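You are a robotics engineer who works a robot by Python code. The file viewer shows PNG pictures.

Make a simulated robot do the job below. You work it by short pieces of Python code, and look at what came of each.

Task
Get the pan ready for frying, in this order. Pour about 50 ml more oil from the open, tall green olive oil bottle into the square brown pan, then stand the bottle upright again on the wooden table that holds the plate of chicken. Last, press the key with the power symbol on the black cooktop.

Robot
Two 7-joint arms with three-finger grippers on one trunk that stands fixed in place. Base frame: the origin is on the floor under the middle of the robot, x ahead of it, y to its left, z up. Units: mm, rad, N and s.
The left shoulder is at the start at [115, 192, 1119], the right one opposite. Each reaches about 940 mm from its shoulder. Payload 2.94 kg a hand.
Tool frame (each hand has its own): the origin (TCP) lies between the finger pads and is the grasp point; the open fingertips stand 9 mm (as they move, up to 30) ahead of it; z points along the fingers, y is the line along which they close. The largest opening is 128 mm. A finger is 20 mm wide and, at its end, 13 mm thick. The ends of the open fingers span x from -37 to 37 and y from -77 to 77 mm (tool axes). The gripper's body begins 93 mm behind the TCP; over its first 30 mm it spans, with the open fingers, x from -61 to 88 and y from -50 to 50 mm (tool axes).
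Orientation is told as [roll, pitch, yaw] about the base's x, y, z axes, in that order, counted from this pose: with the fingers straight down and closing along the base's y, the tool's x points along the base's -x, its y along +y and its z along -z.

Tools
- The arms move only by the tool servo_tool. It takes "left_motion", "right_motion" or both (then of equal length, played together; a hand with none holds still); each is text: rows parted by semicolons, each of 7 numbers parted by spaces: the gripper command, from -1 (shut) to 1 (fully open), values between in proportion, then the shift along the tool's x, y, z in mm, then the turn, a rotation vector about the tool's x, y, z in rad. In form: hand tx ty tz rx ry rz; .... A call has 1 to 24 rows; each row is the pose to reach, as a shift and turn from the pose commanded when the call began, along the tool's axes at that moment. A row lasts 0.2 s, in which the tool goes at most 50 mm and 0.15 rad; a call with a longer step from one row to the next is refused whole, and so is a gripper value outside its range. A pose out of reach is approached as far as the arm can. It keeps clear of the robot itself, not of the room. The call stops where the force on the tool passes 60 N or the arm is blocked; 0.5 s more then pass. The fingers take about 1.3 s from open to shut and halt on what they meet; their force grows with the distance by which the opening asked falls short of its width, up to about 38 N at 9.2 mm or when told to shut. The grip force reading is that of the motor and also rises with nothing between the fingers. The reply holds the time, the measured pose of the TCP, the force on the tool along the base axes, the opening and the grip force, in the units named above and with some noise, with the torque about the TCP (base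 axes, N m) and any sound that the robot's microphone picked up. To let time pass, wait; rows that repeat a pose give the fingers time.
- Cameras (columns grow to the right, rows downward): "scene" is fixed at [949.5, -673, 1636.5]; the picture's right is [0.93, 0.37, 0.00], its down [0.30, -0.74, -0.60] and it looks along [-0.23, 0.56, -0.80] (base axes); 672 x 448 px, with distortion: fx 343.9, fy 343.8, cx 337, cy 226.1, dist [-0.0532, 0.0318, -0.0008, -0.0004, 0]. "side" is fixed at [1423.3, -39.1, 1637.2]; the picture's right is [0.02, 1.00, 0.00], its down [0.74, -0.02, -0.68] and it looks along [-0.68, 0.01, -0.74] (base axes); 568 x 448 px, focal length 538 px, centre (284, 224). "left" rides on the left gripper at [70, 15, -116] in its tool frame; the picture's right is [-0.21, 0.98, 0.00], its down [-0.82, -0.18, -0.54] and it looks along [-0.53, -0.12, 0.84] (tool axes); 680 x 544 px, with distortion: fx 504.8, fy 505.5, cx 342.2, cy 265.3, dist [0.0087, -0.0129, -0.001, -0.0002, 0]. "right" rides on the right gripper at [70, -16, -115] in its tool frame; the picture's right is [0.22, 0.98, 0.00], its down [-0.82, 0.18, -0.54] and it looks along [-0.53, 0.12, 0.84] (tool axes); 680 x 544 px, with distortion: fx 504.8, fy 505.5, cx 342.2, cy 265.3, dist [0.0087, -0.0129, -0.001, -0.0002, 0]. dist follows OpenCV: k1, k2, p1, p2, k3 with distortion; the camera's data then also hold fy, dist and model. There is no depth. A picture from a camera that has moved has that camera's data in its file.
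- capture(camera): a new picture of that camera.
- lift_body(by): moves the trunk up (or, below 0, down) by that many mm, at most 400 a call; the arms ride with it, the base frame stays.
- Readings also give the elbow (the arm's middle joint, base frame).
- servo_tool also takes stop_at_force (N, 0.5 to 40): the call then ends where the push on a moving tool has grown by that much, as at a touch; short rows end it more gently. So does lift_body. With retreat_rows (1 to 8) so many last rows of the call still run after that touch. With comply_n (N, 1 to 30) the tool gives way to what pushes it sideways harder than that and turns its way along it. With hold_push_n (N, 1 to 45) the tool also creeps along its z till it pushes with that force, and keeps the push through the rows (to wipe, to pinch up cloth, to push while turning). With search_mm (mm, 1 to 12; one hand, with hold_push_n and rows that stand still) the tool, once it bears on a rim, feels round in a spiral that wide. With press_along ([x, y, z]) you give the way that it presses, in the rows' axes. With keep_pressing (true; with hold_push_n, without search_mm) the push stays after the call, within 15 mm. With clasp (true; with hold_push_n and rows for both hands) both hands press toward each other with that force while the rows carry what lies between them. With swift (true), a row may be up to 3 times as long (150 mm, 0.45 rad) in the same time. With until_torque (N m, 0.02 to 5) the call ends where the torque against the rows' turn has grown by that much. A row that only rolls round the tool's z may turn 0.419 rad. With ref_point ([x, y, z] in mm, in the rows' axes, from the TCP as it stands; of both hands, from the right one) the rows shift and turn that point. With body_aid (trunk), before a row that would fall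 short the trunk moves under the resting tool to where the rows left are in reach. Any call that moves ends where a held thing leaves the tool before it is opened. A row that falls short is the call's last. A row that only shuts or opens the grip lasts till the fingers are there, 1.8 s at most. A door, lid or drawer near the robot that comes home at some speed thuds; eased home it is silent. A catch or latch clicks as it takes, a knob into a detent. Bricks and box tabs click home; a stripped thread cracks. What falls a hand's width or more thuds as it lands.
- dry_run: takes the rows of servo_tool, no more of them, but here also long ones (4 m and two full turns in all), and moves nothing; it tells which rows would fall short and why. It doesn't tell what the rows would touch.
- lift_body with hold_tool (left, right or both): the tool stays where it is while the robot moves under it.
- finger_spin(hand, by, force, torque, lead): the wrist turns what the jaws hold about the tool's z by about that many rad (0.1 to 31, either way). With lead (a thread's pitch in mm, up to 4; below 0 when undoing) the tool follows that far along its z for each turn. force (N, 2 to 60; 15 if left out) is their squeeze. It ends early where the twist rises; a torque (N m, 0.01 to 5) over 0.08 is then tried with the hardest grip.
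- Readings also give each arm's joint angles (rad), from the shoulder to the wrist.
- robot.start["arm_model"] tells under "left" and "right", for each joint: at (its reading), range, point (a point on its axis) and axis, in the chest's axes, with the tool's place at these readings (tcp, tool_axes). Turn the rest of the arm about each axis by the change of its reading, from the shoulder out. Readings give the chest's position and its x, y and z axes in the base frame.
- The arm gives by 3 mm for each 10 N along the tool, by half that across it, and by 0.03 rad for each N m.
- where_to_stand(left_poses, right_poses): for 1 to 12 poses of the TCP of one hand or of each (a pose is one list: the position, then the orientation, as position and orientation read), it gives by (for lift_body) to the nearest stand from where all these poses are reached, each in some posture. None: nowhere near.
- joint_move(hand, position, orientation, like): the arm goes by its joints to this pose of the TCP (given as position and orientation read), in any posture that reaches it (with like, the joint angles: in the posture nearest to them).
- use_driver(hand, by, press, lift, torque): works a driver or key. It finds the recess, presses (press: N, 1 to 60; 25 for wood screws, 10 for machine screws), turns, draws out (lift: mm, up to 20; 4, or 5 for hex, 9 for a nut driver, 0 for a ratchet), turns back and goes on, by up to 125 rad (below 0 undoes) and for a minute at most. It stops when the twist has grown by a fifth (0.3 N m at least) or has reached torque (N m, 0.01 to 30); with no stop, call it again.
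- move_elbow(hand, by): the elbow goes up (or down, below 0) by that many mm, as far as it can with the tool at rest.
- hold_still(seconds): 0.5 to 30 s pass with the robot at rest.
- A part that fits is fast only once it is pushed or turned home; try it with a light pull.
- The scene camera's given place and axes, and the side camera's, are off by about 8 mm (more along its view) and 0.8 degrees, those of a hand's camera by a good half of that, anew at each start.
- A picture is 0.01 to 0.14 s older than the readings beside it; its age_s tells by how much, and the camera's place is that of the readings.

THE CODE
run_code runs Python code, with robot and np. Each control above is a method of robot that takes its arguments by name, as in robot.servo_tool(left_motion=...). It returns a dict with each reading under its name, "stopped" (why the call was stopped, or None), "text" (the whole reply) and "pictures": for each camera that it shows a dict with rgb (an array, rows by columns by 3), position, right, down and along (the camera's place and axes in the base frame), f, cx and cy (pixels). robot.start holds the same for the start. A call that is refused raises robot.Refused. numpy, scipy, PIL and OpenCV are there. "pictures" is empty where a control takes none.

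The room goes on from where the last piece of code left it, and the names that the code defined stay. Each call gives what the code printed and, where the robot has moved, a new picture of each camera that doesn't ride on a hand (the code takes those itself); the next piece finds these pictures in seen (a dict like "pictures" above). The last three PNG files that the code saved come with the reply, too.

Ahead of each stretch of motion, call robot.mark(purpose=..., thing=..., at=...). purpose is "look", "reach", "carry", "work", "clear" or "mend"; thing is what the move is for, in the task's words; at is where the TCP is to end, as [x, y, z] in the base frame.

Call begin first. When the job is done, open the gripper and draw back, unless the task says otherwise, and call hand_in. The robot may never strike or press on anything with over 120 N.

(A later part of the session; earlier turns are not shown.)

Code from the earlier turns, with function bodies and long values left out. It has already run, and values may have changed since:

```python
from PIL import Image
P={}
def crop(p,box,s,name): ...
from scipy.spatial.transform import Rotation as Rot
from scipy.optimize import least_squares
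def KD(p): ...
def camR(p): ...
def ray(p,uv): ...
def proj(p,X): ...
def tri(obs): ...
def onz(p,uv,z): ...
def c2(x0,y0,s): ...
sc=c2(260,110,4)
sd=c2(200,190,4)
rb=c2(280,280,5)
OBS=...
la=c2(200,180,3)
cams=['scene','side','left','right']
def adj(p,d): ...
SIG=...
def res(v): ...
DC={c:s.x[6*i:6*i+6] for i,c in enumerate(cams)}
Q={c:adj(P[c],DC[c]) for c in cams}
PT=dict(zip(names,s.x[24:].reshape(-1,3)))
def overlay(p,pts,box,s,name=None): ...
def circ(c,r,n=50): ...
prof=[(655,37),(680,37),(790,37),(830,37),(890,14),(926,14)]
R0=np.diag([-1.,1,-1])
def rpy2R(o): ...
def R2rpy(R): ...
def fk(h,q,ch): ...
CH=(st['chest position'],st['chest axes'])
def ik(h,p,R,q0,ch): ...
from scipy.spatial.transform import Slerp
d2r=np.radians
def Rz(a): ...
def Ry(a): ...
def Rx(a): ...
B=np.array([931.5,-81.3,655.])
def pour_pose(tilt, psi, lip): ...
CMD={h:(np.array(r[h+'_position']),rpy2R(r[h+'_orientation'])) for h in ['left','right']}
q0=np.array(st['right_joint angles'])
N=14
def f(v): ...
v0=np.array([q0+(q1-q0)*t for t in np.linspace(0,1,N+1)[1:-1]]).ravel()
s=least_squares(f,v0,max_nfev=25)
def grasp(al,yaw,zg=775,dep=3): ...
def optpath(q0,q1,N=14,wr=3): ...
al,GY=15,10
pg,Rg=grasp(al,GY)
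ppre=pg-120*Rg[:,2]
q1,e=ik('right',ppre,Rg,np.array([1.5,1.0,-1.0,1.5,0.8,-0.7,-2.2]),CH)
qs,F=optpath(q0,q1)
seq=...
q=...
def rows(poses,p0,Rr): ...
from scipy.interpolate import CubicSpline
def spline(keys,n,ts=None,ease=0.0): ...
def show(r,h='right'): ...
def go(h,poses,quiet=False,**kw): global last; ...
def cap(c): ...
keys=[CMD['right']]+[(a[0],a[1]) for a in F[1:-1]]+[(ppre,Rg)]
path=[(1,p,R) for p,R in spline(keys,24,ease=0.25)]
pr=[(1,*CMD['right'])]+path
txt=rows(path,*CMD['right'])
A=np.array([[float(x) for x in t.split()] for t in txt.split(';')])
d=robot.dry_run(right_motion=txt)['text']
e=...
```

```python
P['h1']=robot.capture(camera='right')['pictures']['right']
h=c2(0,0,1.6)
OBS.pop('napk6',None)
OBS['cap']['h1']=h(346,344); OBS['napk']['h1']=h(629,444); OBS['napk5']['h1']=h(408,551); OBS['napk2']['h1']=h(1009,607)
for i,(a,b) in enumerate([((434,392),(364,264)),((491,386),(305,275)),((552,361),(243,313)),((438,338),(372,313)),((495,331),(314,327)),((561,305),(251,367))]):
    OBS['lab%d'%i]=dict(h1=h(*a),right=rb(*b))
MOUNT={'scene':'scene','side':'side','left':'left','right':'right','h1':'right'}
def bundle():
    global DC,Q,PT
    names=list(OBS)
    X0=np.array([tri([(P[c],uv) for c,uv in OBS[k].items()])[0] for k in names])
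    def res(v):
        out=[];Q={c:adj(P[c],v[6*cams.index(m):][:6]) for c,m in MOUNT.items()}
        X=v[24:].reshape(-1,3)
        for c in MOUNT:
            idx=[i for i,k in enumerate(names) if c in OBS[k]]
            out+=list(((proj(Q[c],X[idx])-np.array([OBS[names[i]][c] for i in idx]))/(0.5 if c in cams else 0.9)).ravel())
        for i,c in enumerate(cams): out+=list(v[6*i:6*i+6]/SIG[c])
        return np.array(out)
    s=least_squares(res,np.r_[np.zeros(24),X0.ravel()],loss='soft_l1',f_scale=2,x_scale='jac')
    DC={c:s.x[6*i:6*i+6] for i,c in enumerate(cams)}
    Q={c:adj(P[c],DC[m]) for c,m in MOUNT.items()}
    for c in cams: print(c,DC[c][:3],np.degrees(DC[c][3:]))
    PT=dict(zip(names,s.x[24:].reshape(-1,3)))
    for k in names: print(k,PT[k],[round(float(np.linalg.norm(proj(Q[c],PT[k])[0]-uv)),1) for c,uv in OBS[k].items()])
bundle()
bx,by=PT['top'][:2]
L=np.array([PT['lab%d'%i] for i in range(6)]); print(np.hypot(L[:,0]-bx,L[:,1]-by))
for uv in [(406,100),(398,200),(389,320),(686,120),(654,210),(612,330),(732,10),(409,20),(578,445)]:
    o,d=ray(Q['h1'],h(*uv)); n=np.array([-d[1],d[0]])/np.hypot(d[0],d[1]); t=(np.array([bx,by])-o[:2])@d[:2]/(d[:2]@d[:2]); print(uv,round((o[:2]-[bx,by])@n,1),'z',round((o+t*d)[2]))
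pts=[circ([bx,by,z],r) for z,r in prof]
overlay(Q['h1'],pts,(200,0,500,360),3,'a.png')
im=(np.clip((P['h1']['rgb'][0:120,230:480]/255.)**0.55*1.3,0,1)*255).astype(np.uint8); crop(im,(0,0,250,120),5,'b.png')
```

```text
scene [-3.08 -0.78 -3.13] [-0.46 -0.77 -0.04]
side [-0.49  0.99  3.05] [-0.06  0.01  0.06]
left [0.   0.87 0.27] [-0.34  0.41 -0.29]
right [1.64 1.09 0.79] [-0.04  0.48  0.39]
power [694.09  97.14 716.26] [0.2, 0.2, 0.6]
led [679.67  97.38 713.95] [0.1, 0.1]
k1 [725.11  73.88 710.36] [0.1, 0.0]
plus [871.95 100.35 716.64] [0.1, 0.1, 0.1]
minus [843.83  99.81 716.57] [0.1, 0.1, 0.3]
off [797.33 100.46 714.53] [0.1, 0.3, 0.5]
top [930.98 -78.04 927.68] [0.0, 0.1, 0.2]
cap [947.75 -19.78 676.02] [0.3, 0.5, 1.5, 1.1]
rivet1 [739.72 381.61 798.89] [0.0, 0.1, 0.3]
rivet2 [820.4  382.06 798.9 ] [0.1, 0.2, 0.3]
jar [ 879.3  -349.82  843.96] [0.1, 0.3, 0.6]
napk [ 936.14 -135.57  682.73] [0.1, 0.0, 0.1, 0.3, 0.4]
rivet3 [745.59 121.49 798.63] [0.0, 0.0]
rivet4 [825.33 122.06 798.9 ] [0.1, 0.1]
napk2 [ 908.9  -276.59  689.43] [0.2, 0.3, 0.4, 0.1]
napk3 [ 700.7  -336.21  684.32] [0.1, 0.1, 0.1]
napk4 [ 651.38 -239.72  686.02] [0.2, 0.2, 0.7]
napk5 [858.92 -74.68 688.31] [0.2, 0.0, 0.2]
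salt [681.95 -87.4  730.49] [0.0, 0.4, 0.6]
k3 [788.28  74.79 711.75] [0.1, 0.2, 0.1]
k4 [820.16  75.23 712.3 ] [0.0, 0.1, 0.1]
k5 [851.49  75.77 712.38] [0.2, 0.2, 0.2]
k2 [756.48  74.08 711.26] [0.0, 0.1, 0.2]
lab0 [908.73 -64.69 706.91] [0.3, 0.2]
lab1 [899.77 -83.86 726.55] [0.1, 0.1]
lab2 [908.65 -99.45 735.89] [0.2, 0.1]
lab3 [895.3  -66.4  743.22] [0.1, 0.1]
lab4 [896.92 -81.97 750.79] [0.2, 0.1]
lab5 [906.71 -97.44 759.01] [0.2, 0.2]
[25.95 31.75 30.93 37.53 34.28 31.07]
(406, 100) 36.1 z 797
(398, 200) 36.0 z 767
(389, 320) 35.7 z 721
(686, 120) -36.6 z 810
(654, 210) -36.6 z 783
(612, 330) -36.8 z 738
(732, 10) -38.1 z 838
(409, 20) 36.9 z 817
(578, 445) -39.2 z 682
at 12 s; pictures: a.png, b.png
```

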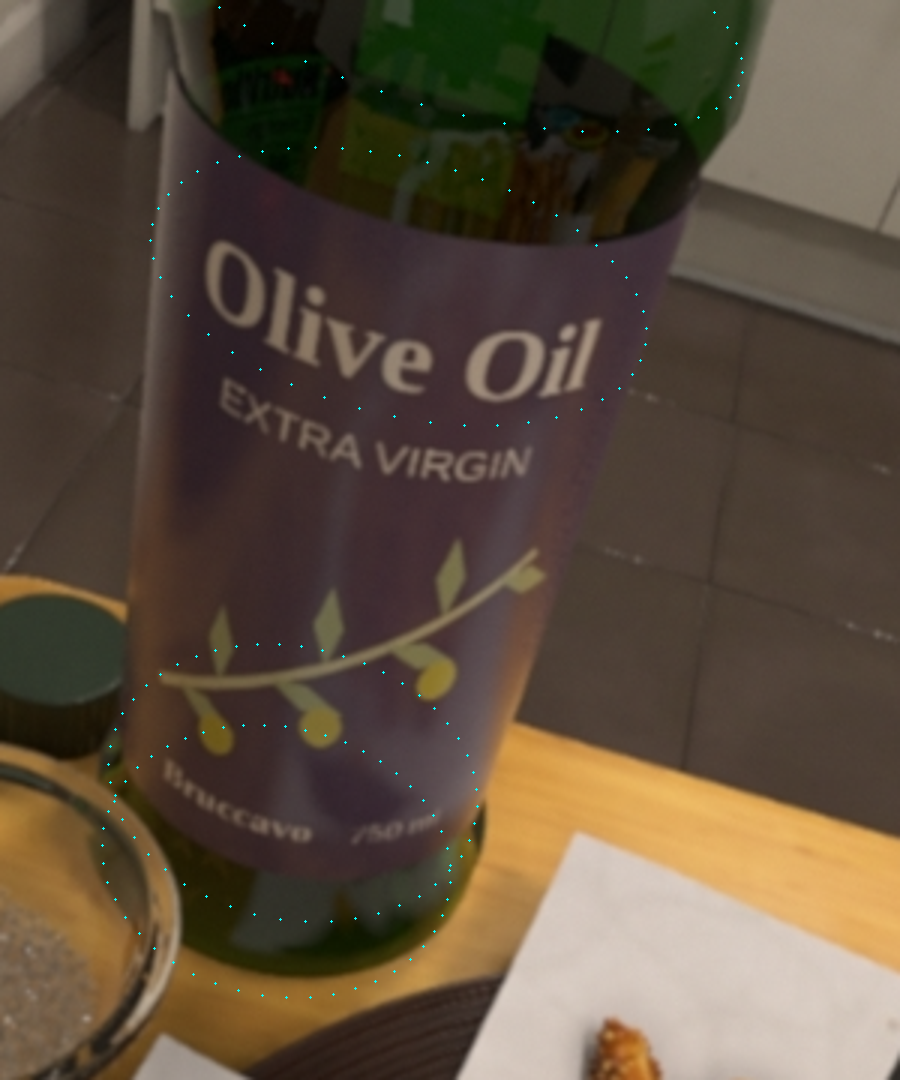

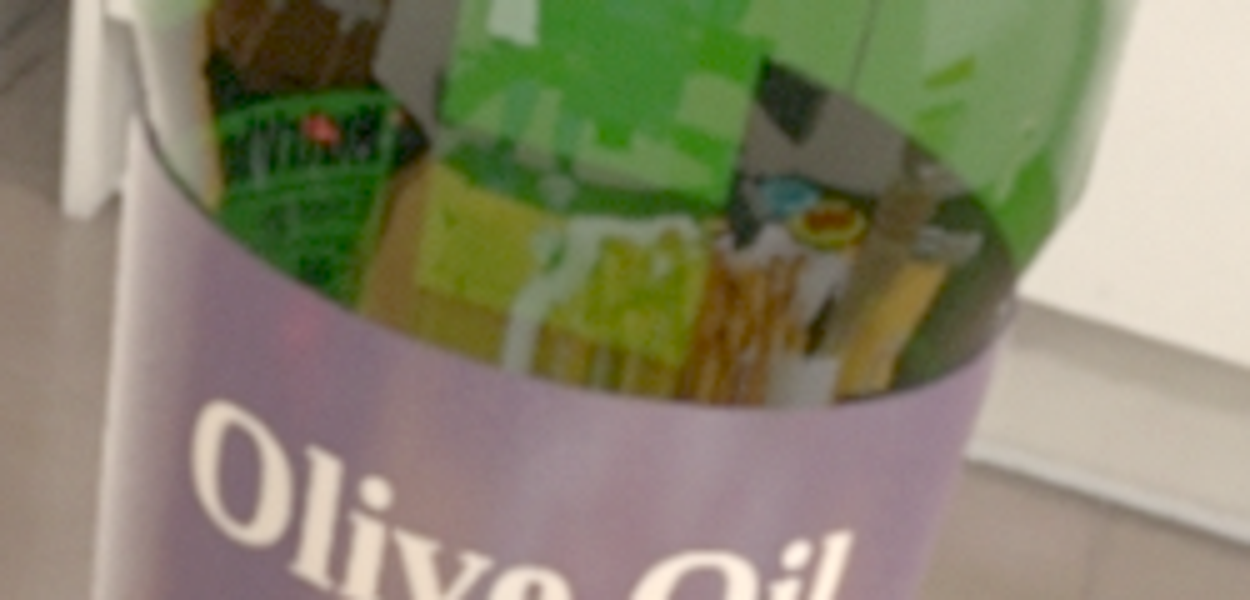

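```python
def avgcap(c,n=8):
    ps=[cap(c) for _ in range(n)]; p=ps[-1]; p['f32']=np.mean([a['rgb'].astype(float) for a in ps],axis=0); p['rgb']=p['f32'].round().astype(np.uint8); return p
S_before=avgcap('side',12); C_before=avgcap('scene',12); H_before=avgcap('right',6)
B=np.array([932.,-78.2,658.5])
pg,Rg=grasp(al,GY,zg=772,dep=0)
path=[(1,p,R) for p,R in spline([CMD['right'],(pg,Rg)],7,ease=0.6)]+[(-1,pg,Rg)]
d=robot.dry_run(right_motion=rows(path,*CMD['right']))['text']; print(d)
if 'every' in d:
    r=go('right',path)
    H2=cap('right'); overlay(H2,[circ([B[0],B[1],z],36.3) for z in [700,745,772,800]],(0,0,680,544),1.5,'a.png')
    crop(cap('side'),(180,220,340,410),5,'b.png')
```

```text
every row is in reach
t 15.7 stop None {'position': [931.5, -78.4, 772.6], 'orientation': [-0.012, 1.31, -2.977], 'wrist_force': [-0.2, 0.5, 0.8], 'wrist_torque': [-0.04, 0.03, 0.01], 'grip_width': 73.7, 'gripper_force': 37.8, 'joint angles': [1.559, 0.618, -1.155, 0.878, -0.454, -0.415, -1.323], 'elbow': [430.3, -273.8, 953.7]} chest [68.9, 0.4, 1124.6] {}
at 16 s; pictures: scene, side, a.png, b.png
```

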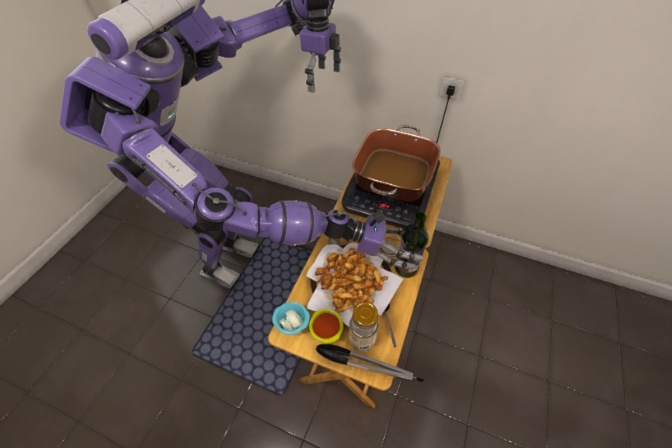

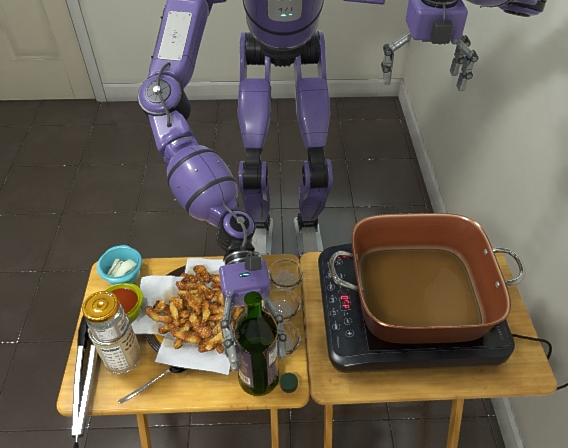

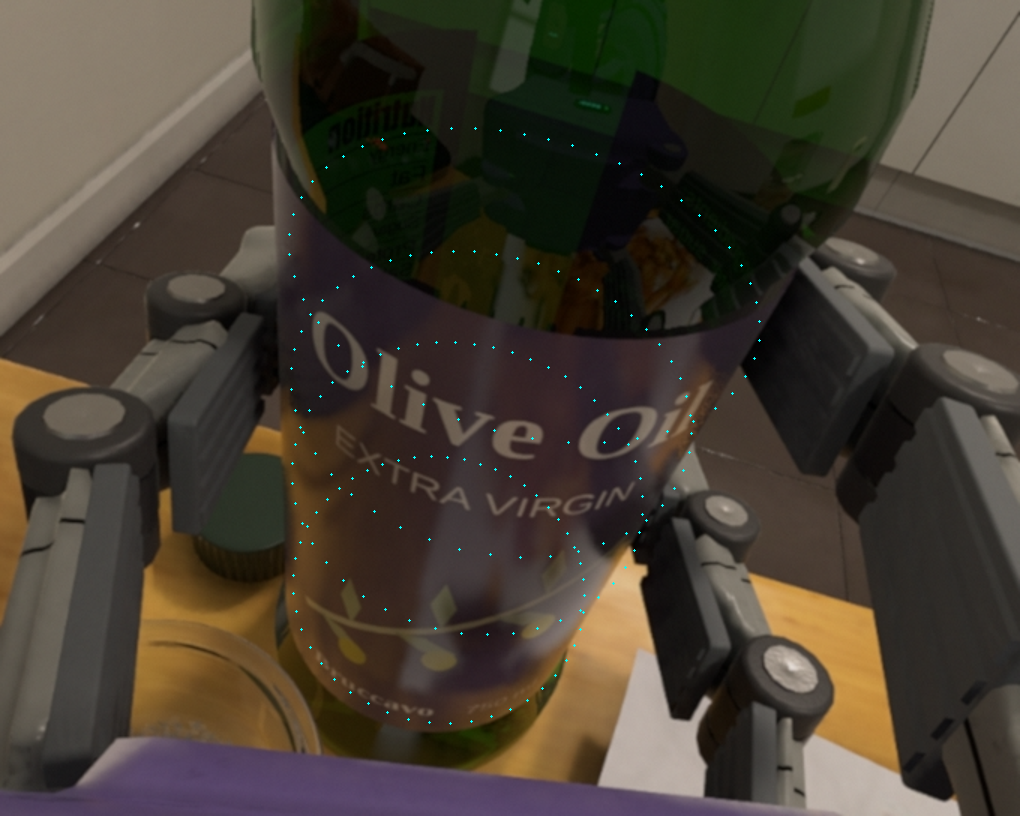

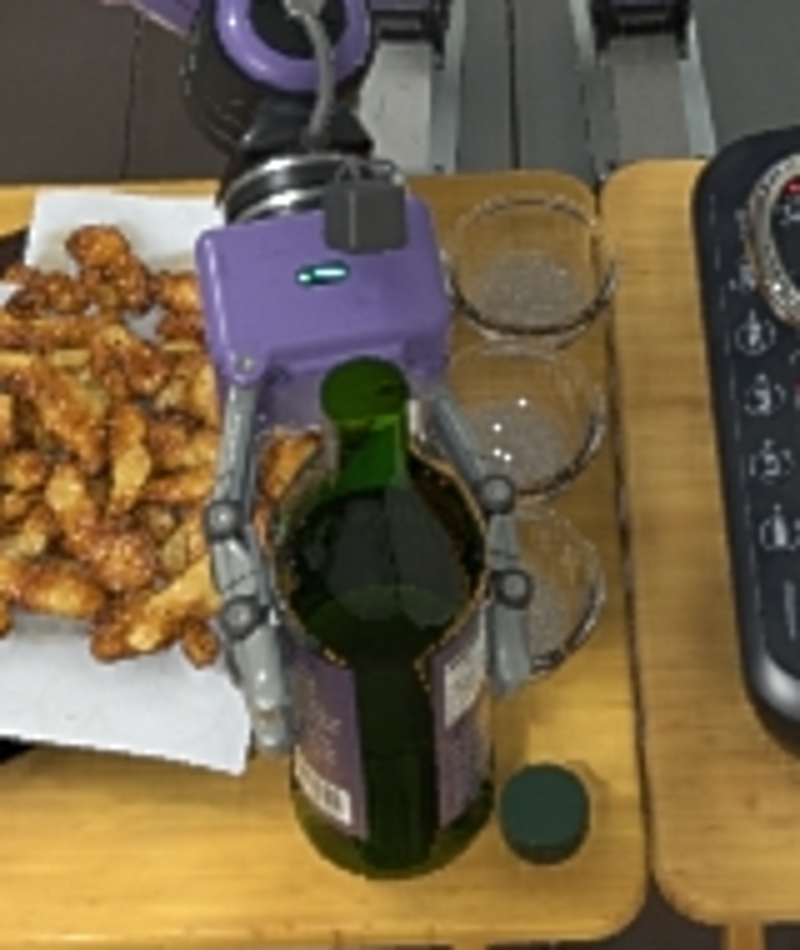

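```python
GRASP_MEAS=(np.array(r['right_position']),rpy2R(r['right_orientation']))
H2=avgcap('right',6)
def gam(p,g=0.55,k=1.3):
    q=dict(p); q['rgb']=(np.clip((p.get('f32',p['rgb'])/255.)**g*k,0,1)*255).astype(np.uint8); return q
for uv in [(152,640),(160,710),(185,770),(212,815),(238,855),(245,900),(457,660),(450,720),(425,775),(398,815),(375,850),(368,900)]:
    o,d=ray(Q['right'],rb(*uv)); n=np.array([-d[1],d[0]])/np.hypot(d[0],d[1]); t=(B[:2]-o[:2])@d[:2]/(d[:2]@d[:2]); print(uv,round((o[:2]-B[:2])@n,1),'h',round((o+t*d)[2]-B[2]))
overlay(gam(S_before),[circ([B[0],B[1],816],34)],(225,285,290,365),12,'a.png')
overlay(gam(H2),[circ([B[0],B[1],816],34)],(140,0,660,280),2.4,'b.png')
hh=np.arange(4,269.,1)
def vol(tilt,rb_=34.5,rn=11.5):
    rr=np.interp(hh,[0,175,190,205,220,232,269],[rb_,rb_+1,rb_-2,rb_-8,rb_-16,rn,rn])
    t=d2r(tilt); y0=rn-(269-hh)/np.tan(t)   # liquid where y>y0
    u=np.clip(y0/rr,-1,1); return np.sum(rr**2*(np.arccos(u)-u*np.sqrt(1-u*u)))/1000
print('V0',np.pi*34.5**2*(816-B[2]-4)/1000)
for t in [1,50,55,60,65,68,70,72,74,76,78,80,82,84]: print(t,round(vol(t)),round(vol(t,rn=14)))
```

```text
(152, 640) -37.5 h 171
(160, 710) -34.7 h 192
(185, 770) -28.1 h 209
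(212, 815) -21.5 h 221
(238, 855) -15.3 h 232
(245, 900) -13.5 h 244
(457, 660) 38.0 h 178
(450, 720) 35.3 h 196
(425, 775) 28.5 h 211
(398, 815) 21.7 h 222
(375, 850) 16.1 h 231
(368, 900) 14.1 h 244
V0 573.979580686061
1 804 813
50 799 803
55 797 801
60 796 796
65 785 781
68 773 766
70 761 752
72 746 734
74 726 712
76 701 682
78 665 642
80 615 586
82 547 513
84 470 434
at 16 s; pictures: a.png, b.png
```

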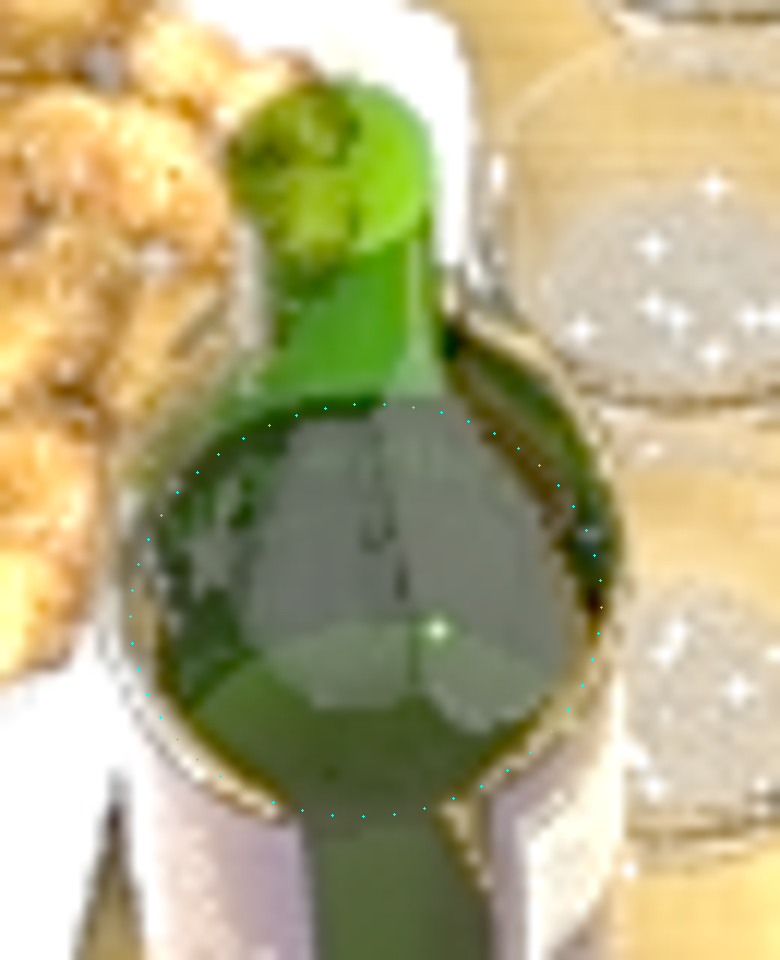

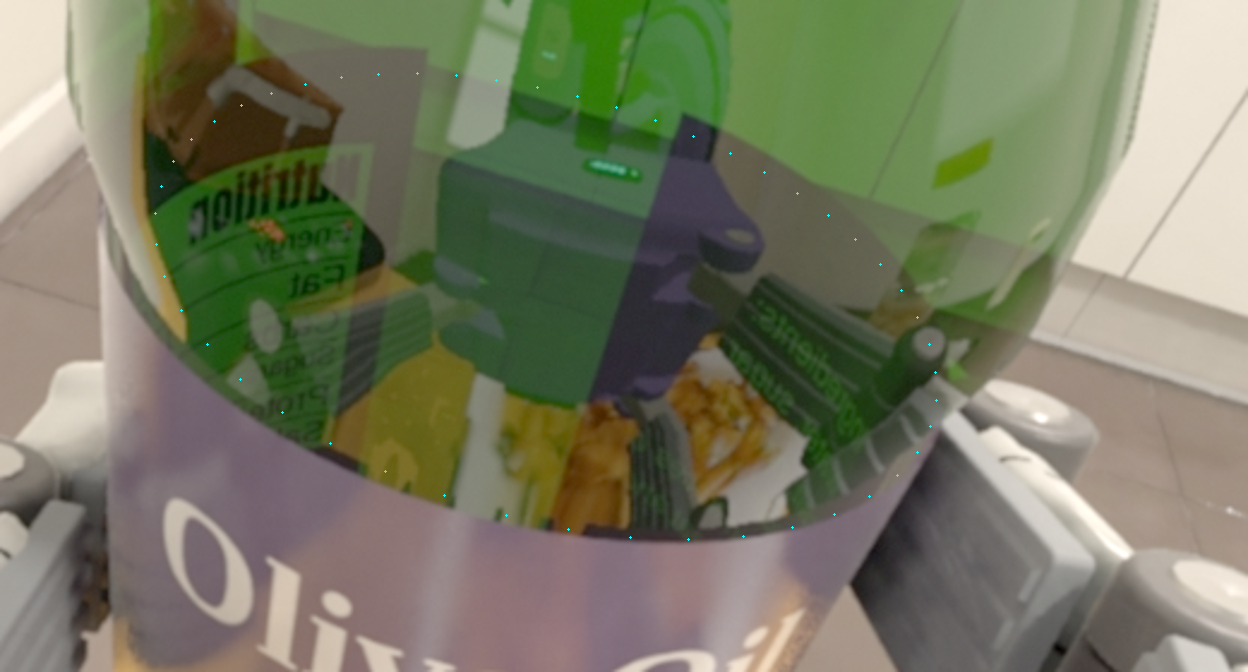

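```python
a=overlay(gam(S_before,0.6,2.2),[],(225,285,290,405),9)
b=overlay(gam(S_before,0.6,2.2),[circ([B[0],B[1],z],34,100)[list(range(-12,12))] for z in [680,700,720,740,760,780,800]],(225,285,290,405),9)
Image.fromarray(np.hstack([a,b])).save('a.png')
overlay(gam(H_before,0.6,1.8),[],(220,0,480,340),3.3,'b.png')
```

```text
at 16 s; pictures: a.png, b.png
```

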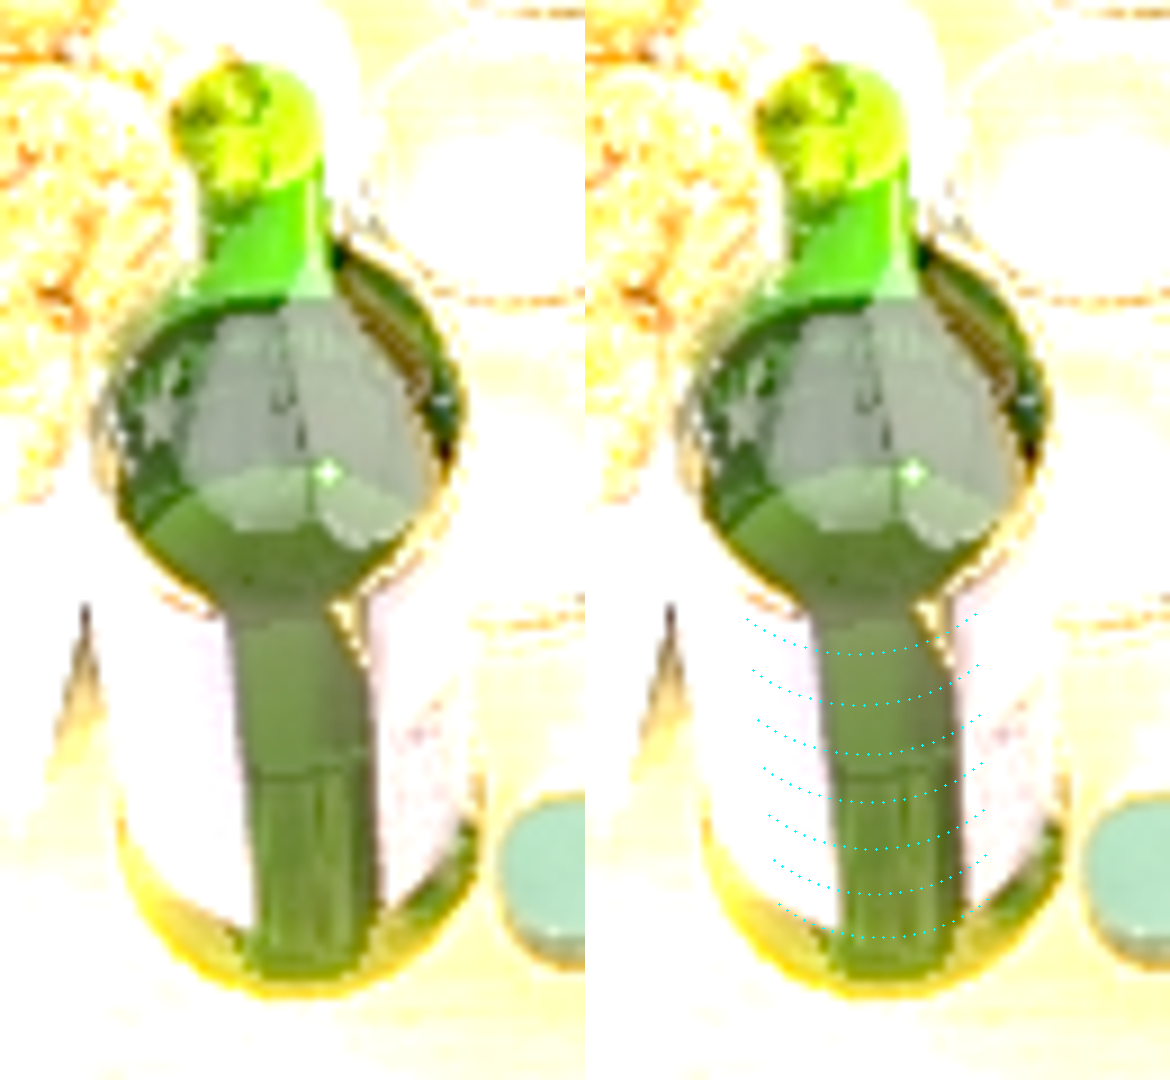

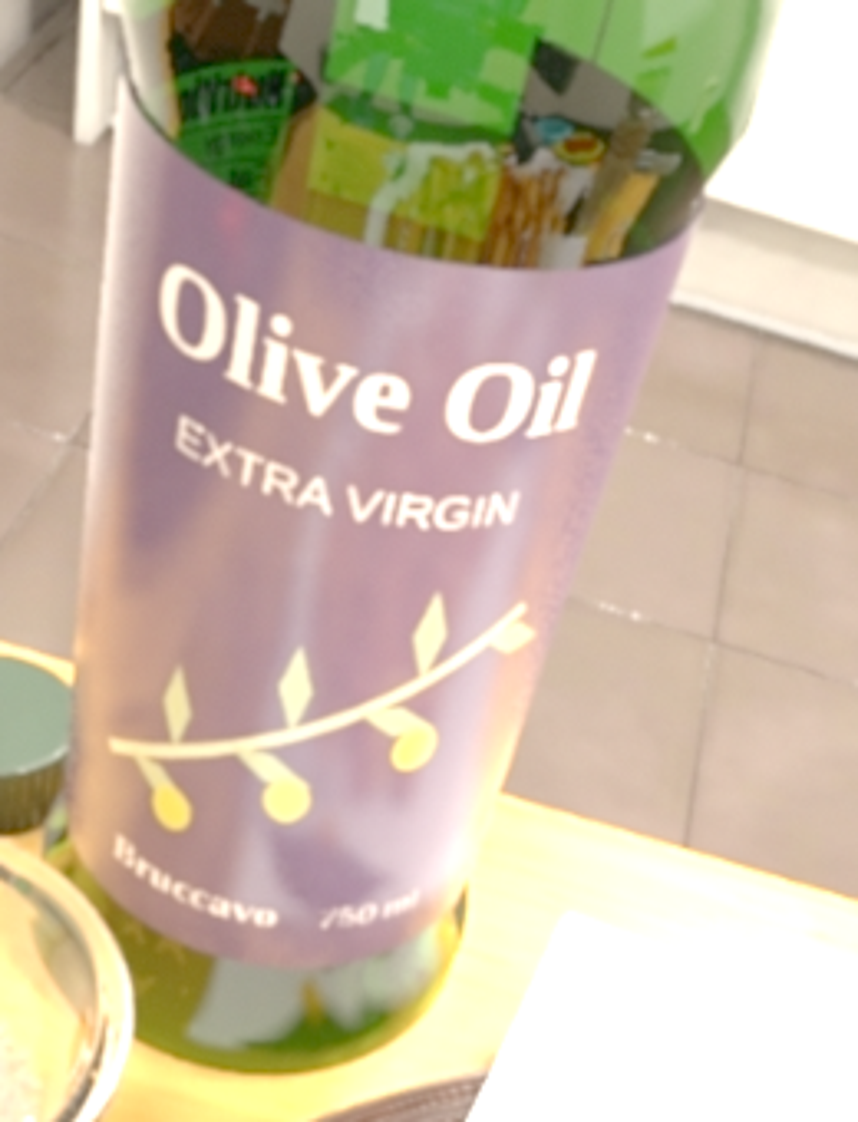

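```python
HB=269.
def bpose(tilt,psi=25,spin=15):
    return Rz(psi)@Rx(-tilt)@Rz(spin-GY)
def pour_pose(tilt,lip,psi=25,spin=15):
    Rb=bpose(tilt,psi,spin)
    base=np.array(lip)-Rz(psi)@Rx(-tilt)@np.array([0,14,HB])
    return base+Rb@(pg-B), Rb@Rg
pT,_=pour_pose(88,[787,238,872]); print(pT)
def PP(t): return (-1,pT,bpose(t)@Rg)
ckeys=[(pg,Rg),(pg+[0,0,42],Rg),(np.array([918,-42,868.]),bpose(10,12,2)@Rg),(np.array([882,42,888.]),bpose(40,19,9)@Rg),PP(72)[1:]]
path=[(-1,p,R) for p,R in spline(ckeys,20,ease=0.7)]
for g,p,R in path:
    Rb=R@Rg.T; print(p,'base',p+Rb@(B-pg),'top',p+Rb@(B+[0,0,HB]-pg),round(np.degrees(np.arccos(np.clip(Rb[2,2],-1,1)))))
d=robot.dry_run(right_motion=rows(path+[PP(85),PP(98)],*CMD['right']))['text']; print(d)
```

```text
[852.88  96.71 880.56]
[932.16 -78.66 774.96] base [932.16 -78.66 661.46] top [932.16 -78.66 930.46] 0
[932.39 -79.3  779.35] base [932.39 -79.3  665.85] top [932.39 -79.3  934.85] 0
[932.63 -79.97 785.12] base [932.63 -79.97 671.62] top [932.63 -79.97 940.62] 0
[932.78 -80.4  792.35] base [932.78 -80.4  678.85] top [932.78 -80.4  947.85] 0
[932.69 -80.14 801.24] base [932.69 -80.14 687.74] top [932.69 -80.14 956.74] 0
[932.14 -78.58 812.18] base [932.14 -78.58 698.68] top [932.14 -78.58 967.68] 0
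[930.84 -74.97 825.48] base [931.59 -79.04 712.05] top [929.81 -69.4  980.87] 2
[928.37 -68.34 840.32] base [930.12 -77.39 727.19] top [925.98 -55.95 995.3 ] 5
[924.25 -57.67 855.1 ] base [927.12 -71.82 742.53] top [ 920.32  -38.29 1009.34] 7
[918. -42. 868.] base [922.1  -61.28 756.22] top [ 912.39  -15.59 1021.14] 10
[909.48 -21.21 877.49] base [917.91 -55.47 769.62] top [ 897.94   25.73 1025.29] 18
[899.66   2.14 883.63] base [913.11 -45.91 781.68] top [ 881.23   67.97 1023.29] 26
[889.74  24.96 886.94] base [908.67 -35.21 792.58] top [ 863.8   107.41 1016.2 ] 34
[880.76  44.63 888.05] base [905.3  -25.88 802.57] top [ 847.15  141.24 1005.17] 41
[873.29  59.93 887.63] base [902.92 -19.67 812.34] top [832.7  168.99 990.78] 48
[867.14  71.7  886.31] base [901.38 -14.82 821.31] top [820.23 190.23 975.35] 55
[862.1   80.82 884.61] base [900.34 -10.65 829.34] top [809.72 206.13 960.34] 61
[858.06  87.88 882.94] base [899.56  -6.87 836.22] top [801.2  217.69 946.94] 66
[854.97  93.17 881.54] base [898.94  -3.59 841.7 ] top [794.72 225.72 936.12] 69
[852.88  96.71 880.56] base [898.5   -1.12 845.49] top [790.38 230.75 928.62] 72
right hand would fall short: row 18, 19, 20, 21, 22 (row 18: the arm would meet the robot's body; short by 8.0 mm and 0.087 rad; another posture of the arm reaches the last pose; with body_aid the robot looks for a place from which the rows are in reach)
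at 16 s; pictures: scene, side
```

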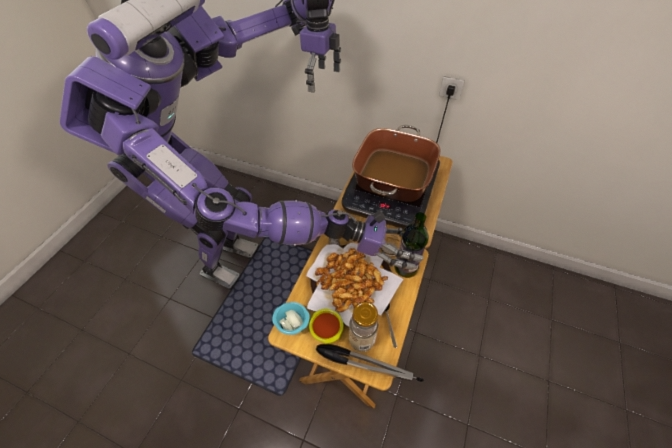

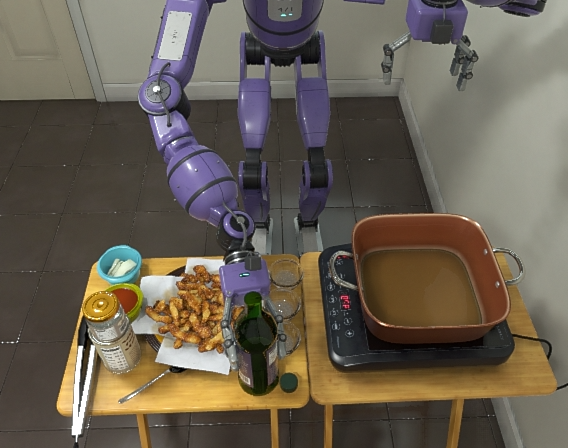

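```python
for psi,spin,lip in [(32,15,[787,230,872]),(38,15,[775,225,872]),(30,15,[760,220,872]),(30,8,[775,220,878]),(35,8,[770,225,878]),(25,15,[770,210,872]),(42,10,[770,230,875])]:
    pT,_=pour_pose(88,lip,psi,spin)
    ck=[(pg,Rg),(pg+[0,0,42],Rg),(np.array([918,-42,868.]),bpose(10,12,2)@Rg),(np.array([882,38,888.]),bpose(40,(psi+12)/2,spin/2+1)@Rg),(pT,bpose(72,psi,spin)@Rg)]
    path=[(-1,p,R) for p,R in spline(ck,20,ease=0.7)]+[(-1,pT,bpose(t,psi,spin)@Rg) for t in (85,92,100)]
    print(psi,spin,lip,pT,pT-238*path[-2][2][:,2],robot.dry_run(right_motion=rows(path,*CMD['right']))['text'][:150])
```

```text
32 15 [787, 230, 872] [869.61  97.79 880.56] [647.57  34.09 937.88] right hand would fall short: row 17, 18, 19, 20, 21, 22, 23 (row 17: the arm would meet the robot's body; short by 5.0 mm and 0.052 rad; another postu
38 15 [775, 225, 872] [870.98 102.15 880.56] [656.82  15.59 937.88] right hand would fall short: row 17, 18, 19, 20, 21, 22, 23 (row 17: the arm would meet the robot's body; short by 11.0 mm and 0.105 rad; another post
30 15 [760, 220, 872] [837.95  84.99 880.56] [613.82  29.08 937.88] right hand would fall short: row 18, 19, 20, 21, 22, 23 (row 18: the arm would meet the robot's body; short by 6.0 mm and 0.052 rad; another posture o
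30 8 [775, 220, 878] [852.95  84.99 886.56] [624.45  25.45 916.39] right hand would fall short: row 21, 22, 23 (row 21: the arm would meet the robot's body; short by 0.0 mm and 0.14 rad; another posture of the arm rea
35 8 [770, 225, 878] [859.42  97.3  886.56] [636.98  18.07 916.39] right hand would fall short: row 21, 22, 23 (row 21: the arm would meet the robot's body; short by 2.0 mm and 0.209 rad; another posture of the arm re
25 15 [770, 210, 872] [835.88  68.71 880.56] [607.74  32.54 937.88] right hand would fall short: row 19, 20, 21, 22, 23 (row 19: the arm would meet the robot's body; short by 7.0 mm and 0.07 rad; another posture of the
42 10 [770, 230, 875] [874.31 114.15 883.56] [663.94   9.44 921.31] right hand would fall short: row 18, 19, 20, 21, 22, 23 (row 18: the arm would meet the robot's body; short by 9.0 mm and 0.07 rad; another posture of
at 16 s; pictures: scene, side
```

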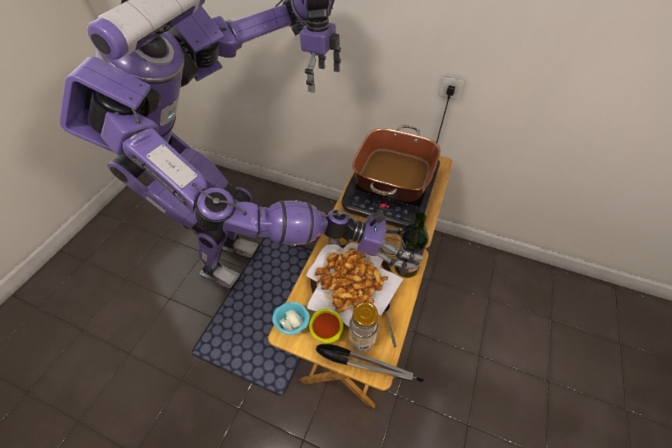

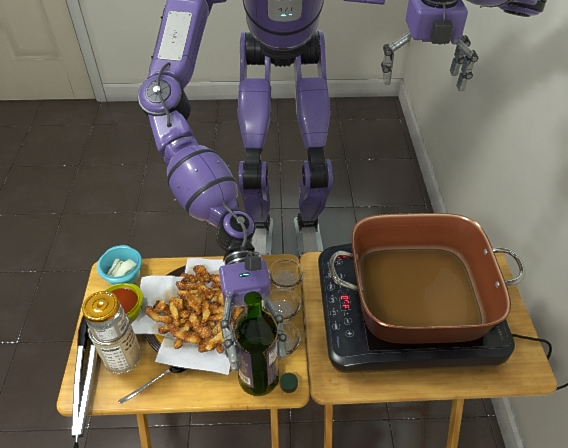

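```python
for psi,spin,lip in [(30,0,[785,220,882]),(20,0,[780,220,882]),(10,0,[780,220,882]),(0,0,[780,220,882]),(10,10,[780,220,878]),(0,15,[780,220,872]),(18,5,[770,220,880]),(20,-5,[780,220,888])]:
    pT,_=pour_pose(88,lip,psi,spin)
    ck=[(pg,Rg),(pg+[0,0,42],Rg),(np.array([.85*pg[0]+.15*pT[0],-48,868.]),bpose(10,10+(psi-10)*.15,spin*.15)@Rg),(np.array([.4*pg[0]+.6*pT[0],20,pT[2]+4]),bpose(40,(psi+10)/2,spin/2)@Rg),(pT,bpose(72,psi,spin)@Rg)]
    path=[(-1,p,R) for p,R in spline(ck,18,ease=0.7)]+[(-1,pT,bpose(t,psi,spin)@Rg) for t in (80,88,94,100,106,112)]
    q=np.array(last['right_joint angles'])
    for g,p,R in path[:20]: q,e=ik('right',p,R,q,CH)
    print(psi,spin,lip,pT,q,fk('right',q,CH)[2][3],robot.dry_run(right_motion=rows(path,*CMD['right']))['text'][:130])
```

```text
30 0 [785, 220, 882] [862.95  84.99 890.56] [ 1.98  0.58 -1.84  1.25 -0.36 -0.97 -2.4 ] [ 478.09 -217.08 1071.94] right hand would fall short: row 24 (row 24: the arm would meet the robot's body; short by 0.0 mm and 0.087 rad; another posture o
20 0 [780, 220, 882] [833.32  73.51 890.56] [ 1.99  0.55 -1.84  1.36 -0.2  -1.23 -2.5 ] [ 478.87 -207.35 1073.07] right hand would fall short: row 22, 23, 24 (row 22: the arm would meet the robot's body; short by 0.0 mm and 0.052 rad; another p
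10 0 [780, 220, 882] [807.07  66.47 890.56] [ 1.99  0.5  -1.82  1.38 -0.09 -1.46 -2.56] [ 478.45 -186.67 1067.55] right hand would fall short: row 22, 23, 24 (row 22: the arm would meet the robot's body; short by 1.0 mm and 0.122 rad; another p
0 0 [780, 220, 882] [780.    64.11 890.56] [ 1.99  0.42 -1.79  1.36  0.01 -1.66 -2.59] [ 475.55 -158.77 1058.44] right hand would fall short: row 21, 22, 23, 24 (row 21: the arm would meet the robot's body; short by 0.0 mm and 0.07 rad; anothe
10 10 [780, 220, 878] [807.07  66.47 886.56] [ 2.07  0.53 -1.84  1.44  0.12 -1.37 -2.64] [ 482.2  -190.7  1098.28] right hand would fall short: row 19, 20, 21, 22, 23, 24 (row 19: the arm would meet the robot's body; short by 0.0 mm and 0.052 ra
0 15 [780, 220, 872] [780.    64.11 880.56] [ 2.08  0.47 -1.78  1.43  0.3  -1.54 -2.69] [ 481.37 -166.81 1096.26] right hand would fall short: row 19, 20, 21, 22, 23, 24 (row 19: the arm would meet the robot's body; short by 0.0 mm and 0.07 rad
18 5 [770, 220, 880] [818.17  71.74 888.56] [ 2.04  0.57 -1.85  1.44 -0.07 -1.26 -2.57] [ 480.85 -209.14 1089.58] right hand would fall short: row 21, 22, 23, 24 (row 21: the arm would meet the robot's body; short by 0.0 mm and 0.122 rad; anoth
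20 -5 [780, 220, 888] [833.32  73.51 896.56] [ 1.96  0.54 -1.83  1.32 -0.3  -1.27 -2.45] [ 476.9  -204.35 1060.3 ] right hand would fall short: row 24 (row 24: the arm would meet the robot's body; short by 0.0 mm and 0.105 rad; another posture o
at 16 s; pictures: scene, side
```

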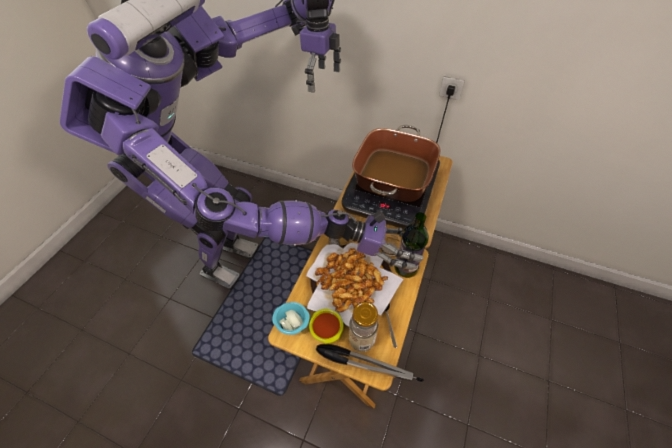

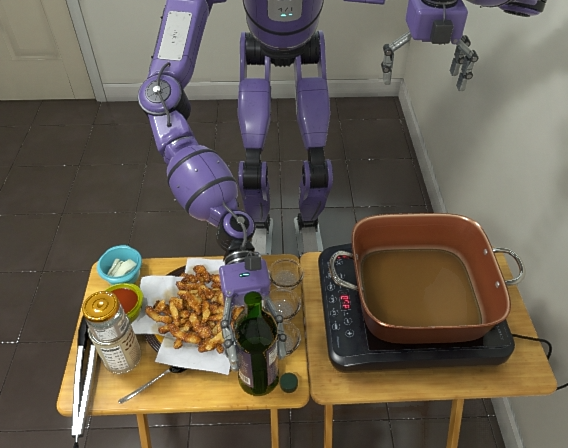

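```python
print('handle',*tri([(Q['left'],la(37,612)),(Q['side'],sd(524,315)),(Q['scene'],sc(487,333))]))
PSI,SPIN=32,0
pT,_=pour_pose(88,[782,222,880],PSI,SPIN)
def PP(t): return (-1,pT,bpose(t,PSI,SPIN)@Rg)
ckeys=[(pg,Rg),(pg+[0,0,42],Rg),(np.array([922,-48,868.]),bpose(10,13,0)@Rg),(np.array([892,22,pT[2]+4]),bpose(38,21,0)@Rg),PP(72)[1:]]
path=[(-1,p,R) for p,R in spline(ckeys,20,ease=0.7)]
d=robot.dry_run(right_motion=rows(path+[PP(85),PP(92),PP(100)],*CMD['right']))['text']; print(pT,d)
L_before=avgcap('left',10)
if 'every' in d:
    robot.mark(purpose='carry',thing='olive oil bottle',at=[float(x) for x in pT])
    r=go('right',path)
    if not r['stopped']:
        r=robot.hold_still(seconds=15); show(r); W0=[(15,r['right_mean force'])]
    pm,Rm=np.array(r['right_position']),rpy2R(r['right_orientation'])
    def bottle_pts(r,prof=[(0,38),(175,38),(232,15),(269,14)]):
        pm,Rm=np.array(r['right_position']),rpy2R(r['right_orientation']); Rb=Rm@GRASP_MEAS[1].T
        return [pm+(circ(B+[0,0,z],rr,30)-GRASP_MEAS[0])@Rb.T for z,rr in prof]
    def tilt_of(r): return float(np.degrees(np.arccos((rpy2R(r['right_orientation'])@GRASP_MEAS[1].T)[2,2])))
    print(tilt_of(r))
    overlay(cap('left'),bottle_pts(r),(0,100,680,544),1.8,'a.png')
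    overlay(cap('side'),bottle_pts(r),(240,150,540,400),4,'b.png')
    Image.fromarray(np.hstack([H2['rgb'],cap('right')['rgb']])).save('c.png')
```

```text
handle [781.76  66.93 805.1 ] [5.07 1.14 5.84]
[864.61  89.79 888.56] every row is in reach
t 20.6 stop None {'position': [863.8, 91.3, 887.2], 'orientation': [1.487, 0.305, -1.283], 'wrist_force': [0.0, -0.2, -3.0], 'wrist_torque': [0.12, 0.06, -0.01], 'grip_width': 73.7, 'gripper_force': 37.4, 'joint angles': [1.621, 0.571, -1.161, 1.262, -0.454, -0.712, -2.714], 'elbow': [440.5, -249.1, 968.6]} chest [69.2, 0.4, 1124.4] {}
t 35.6 stop None {'position': [863.8, 91.4, 887.3], 'orientation': [1.489, 0.305, -1.283], 'wrist_force': [0.1, 0.3, -4.2], 'mean force': [0.0, 0.11, -3.66], 'wrist_torque': [0.13, 0.04, 0.02], 'grip_width': 73.7, 'gripper_force': 37.5, 'joint angles': [1.621, 0.571, -1.161, 1.262, -0.454, -0.714, -2.712], 'elbow': [436.9, -247.3, 967.0]} chest [69.3, 0.4, 1124.3] {}
72.10393986260367
at 36 s; pictures: scene, side, a.png, b.png, c.png
```

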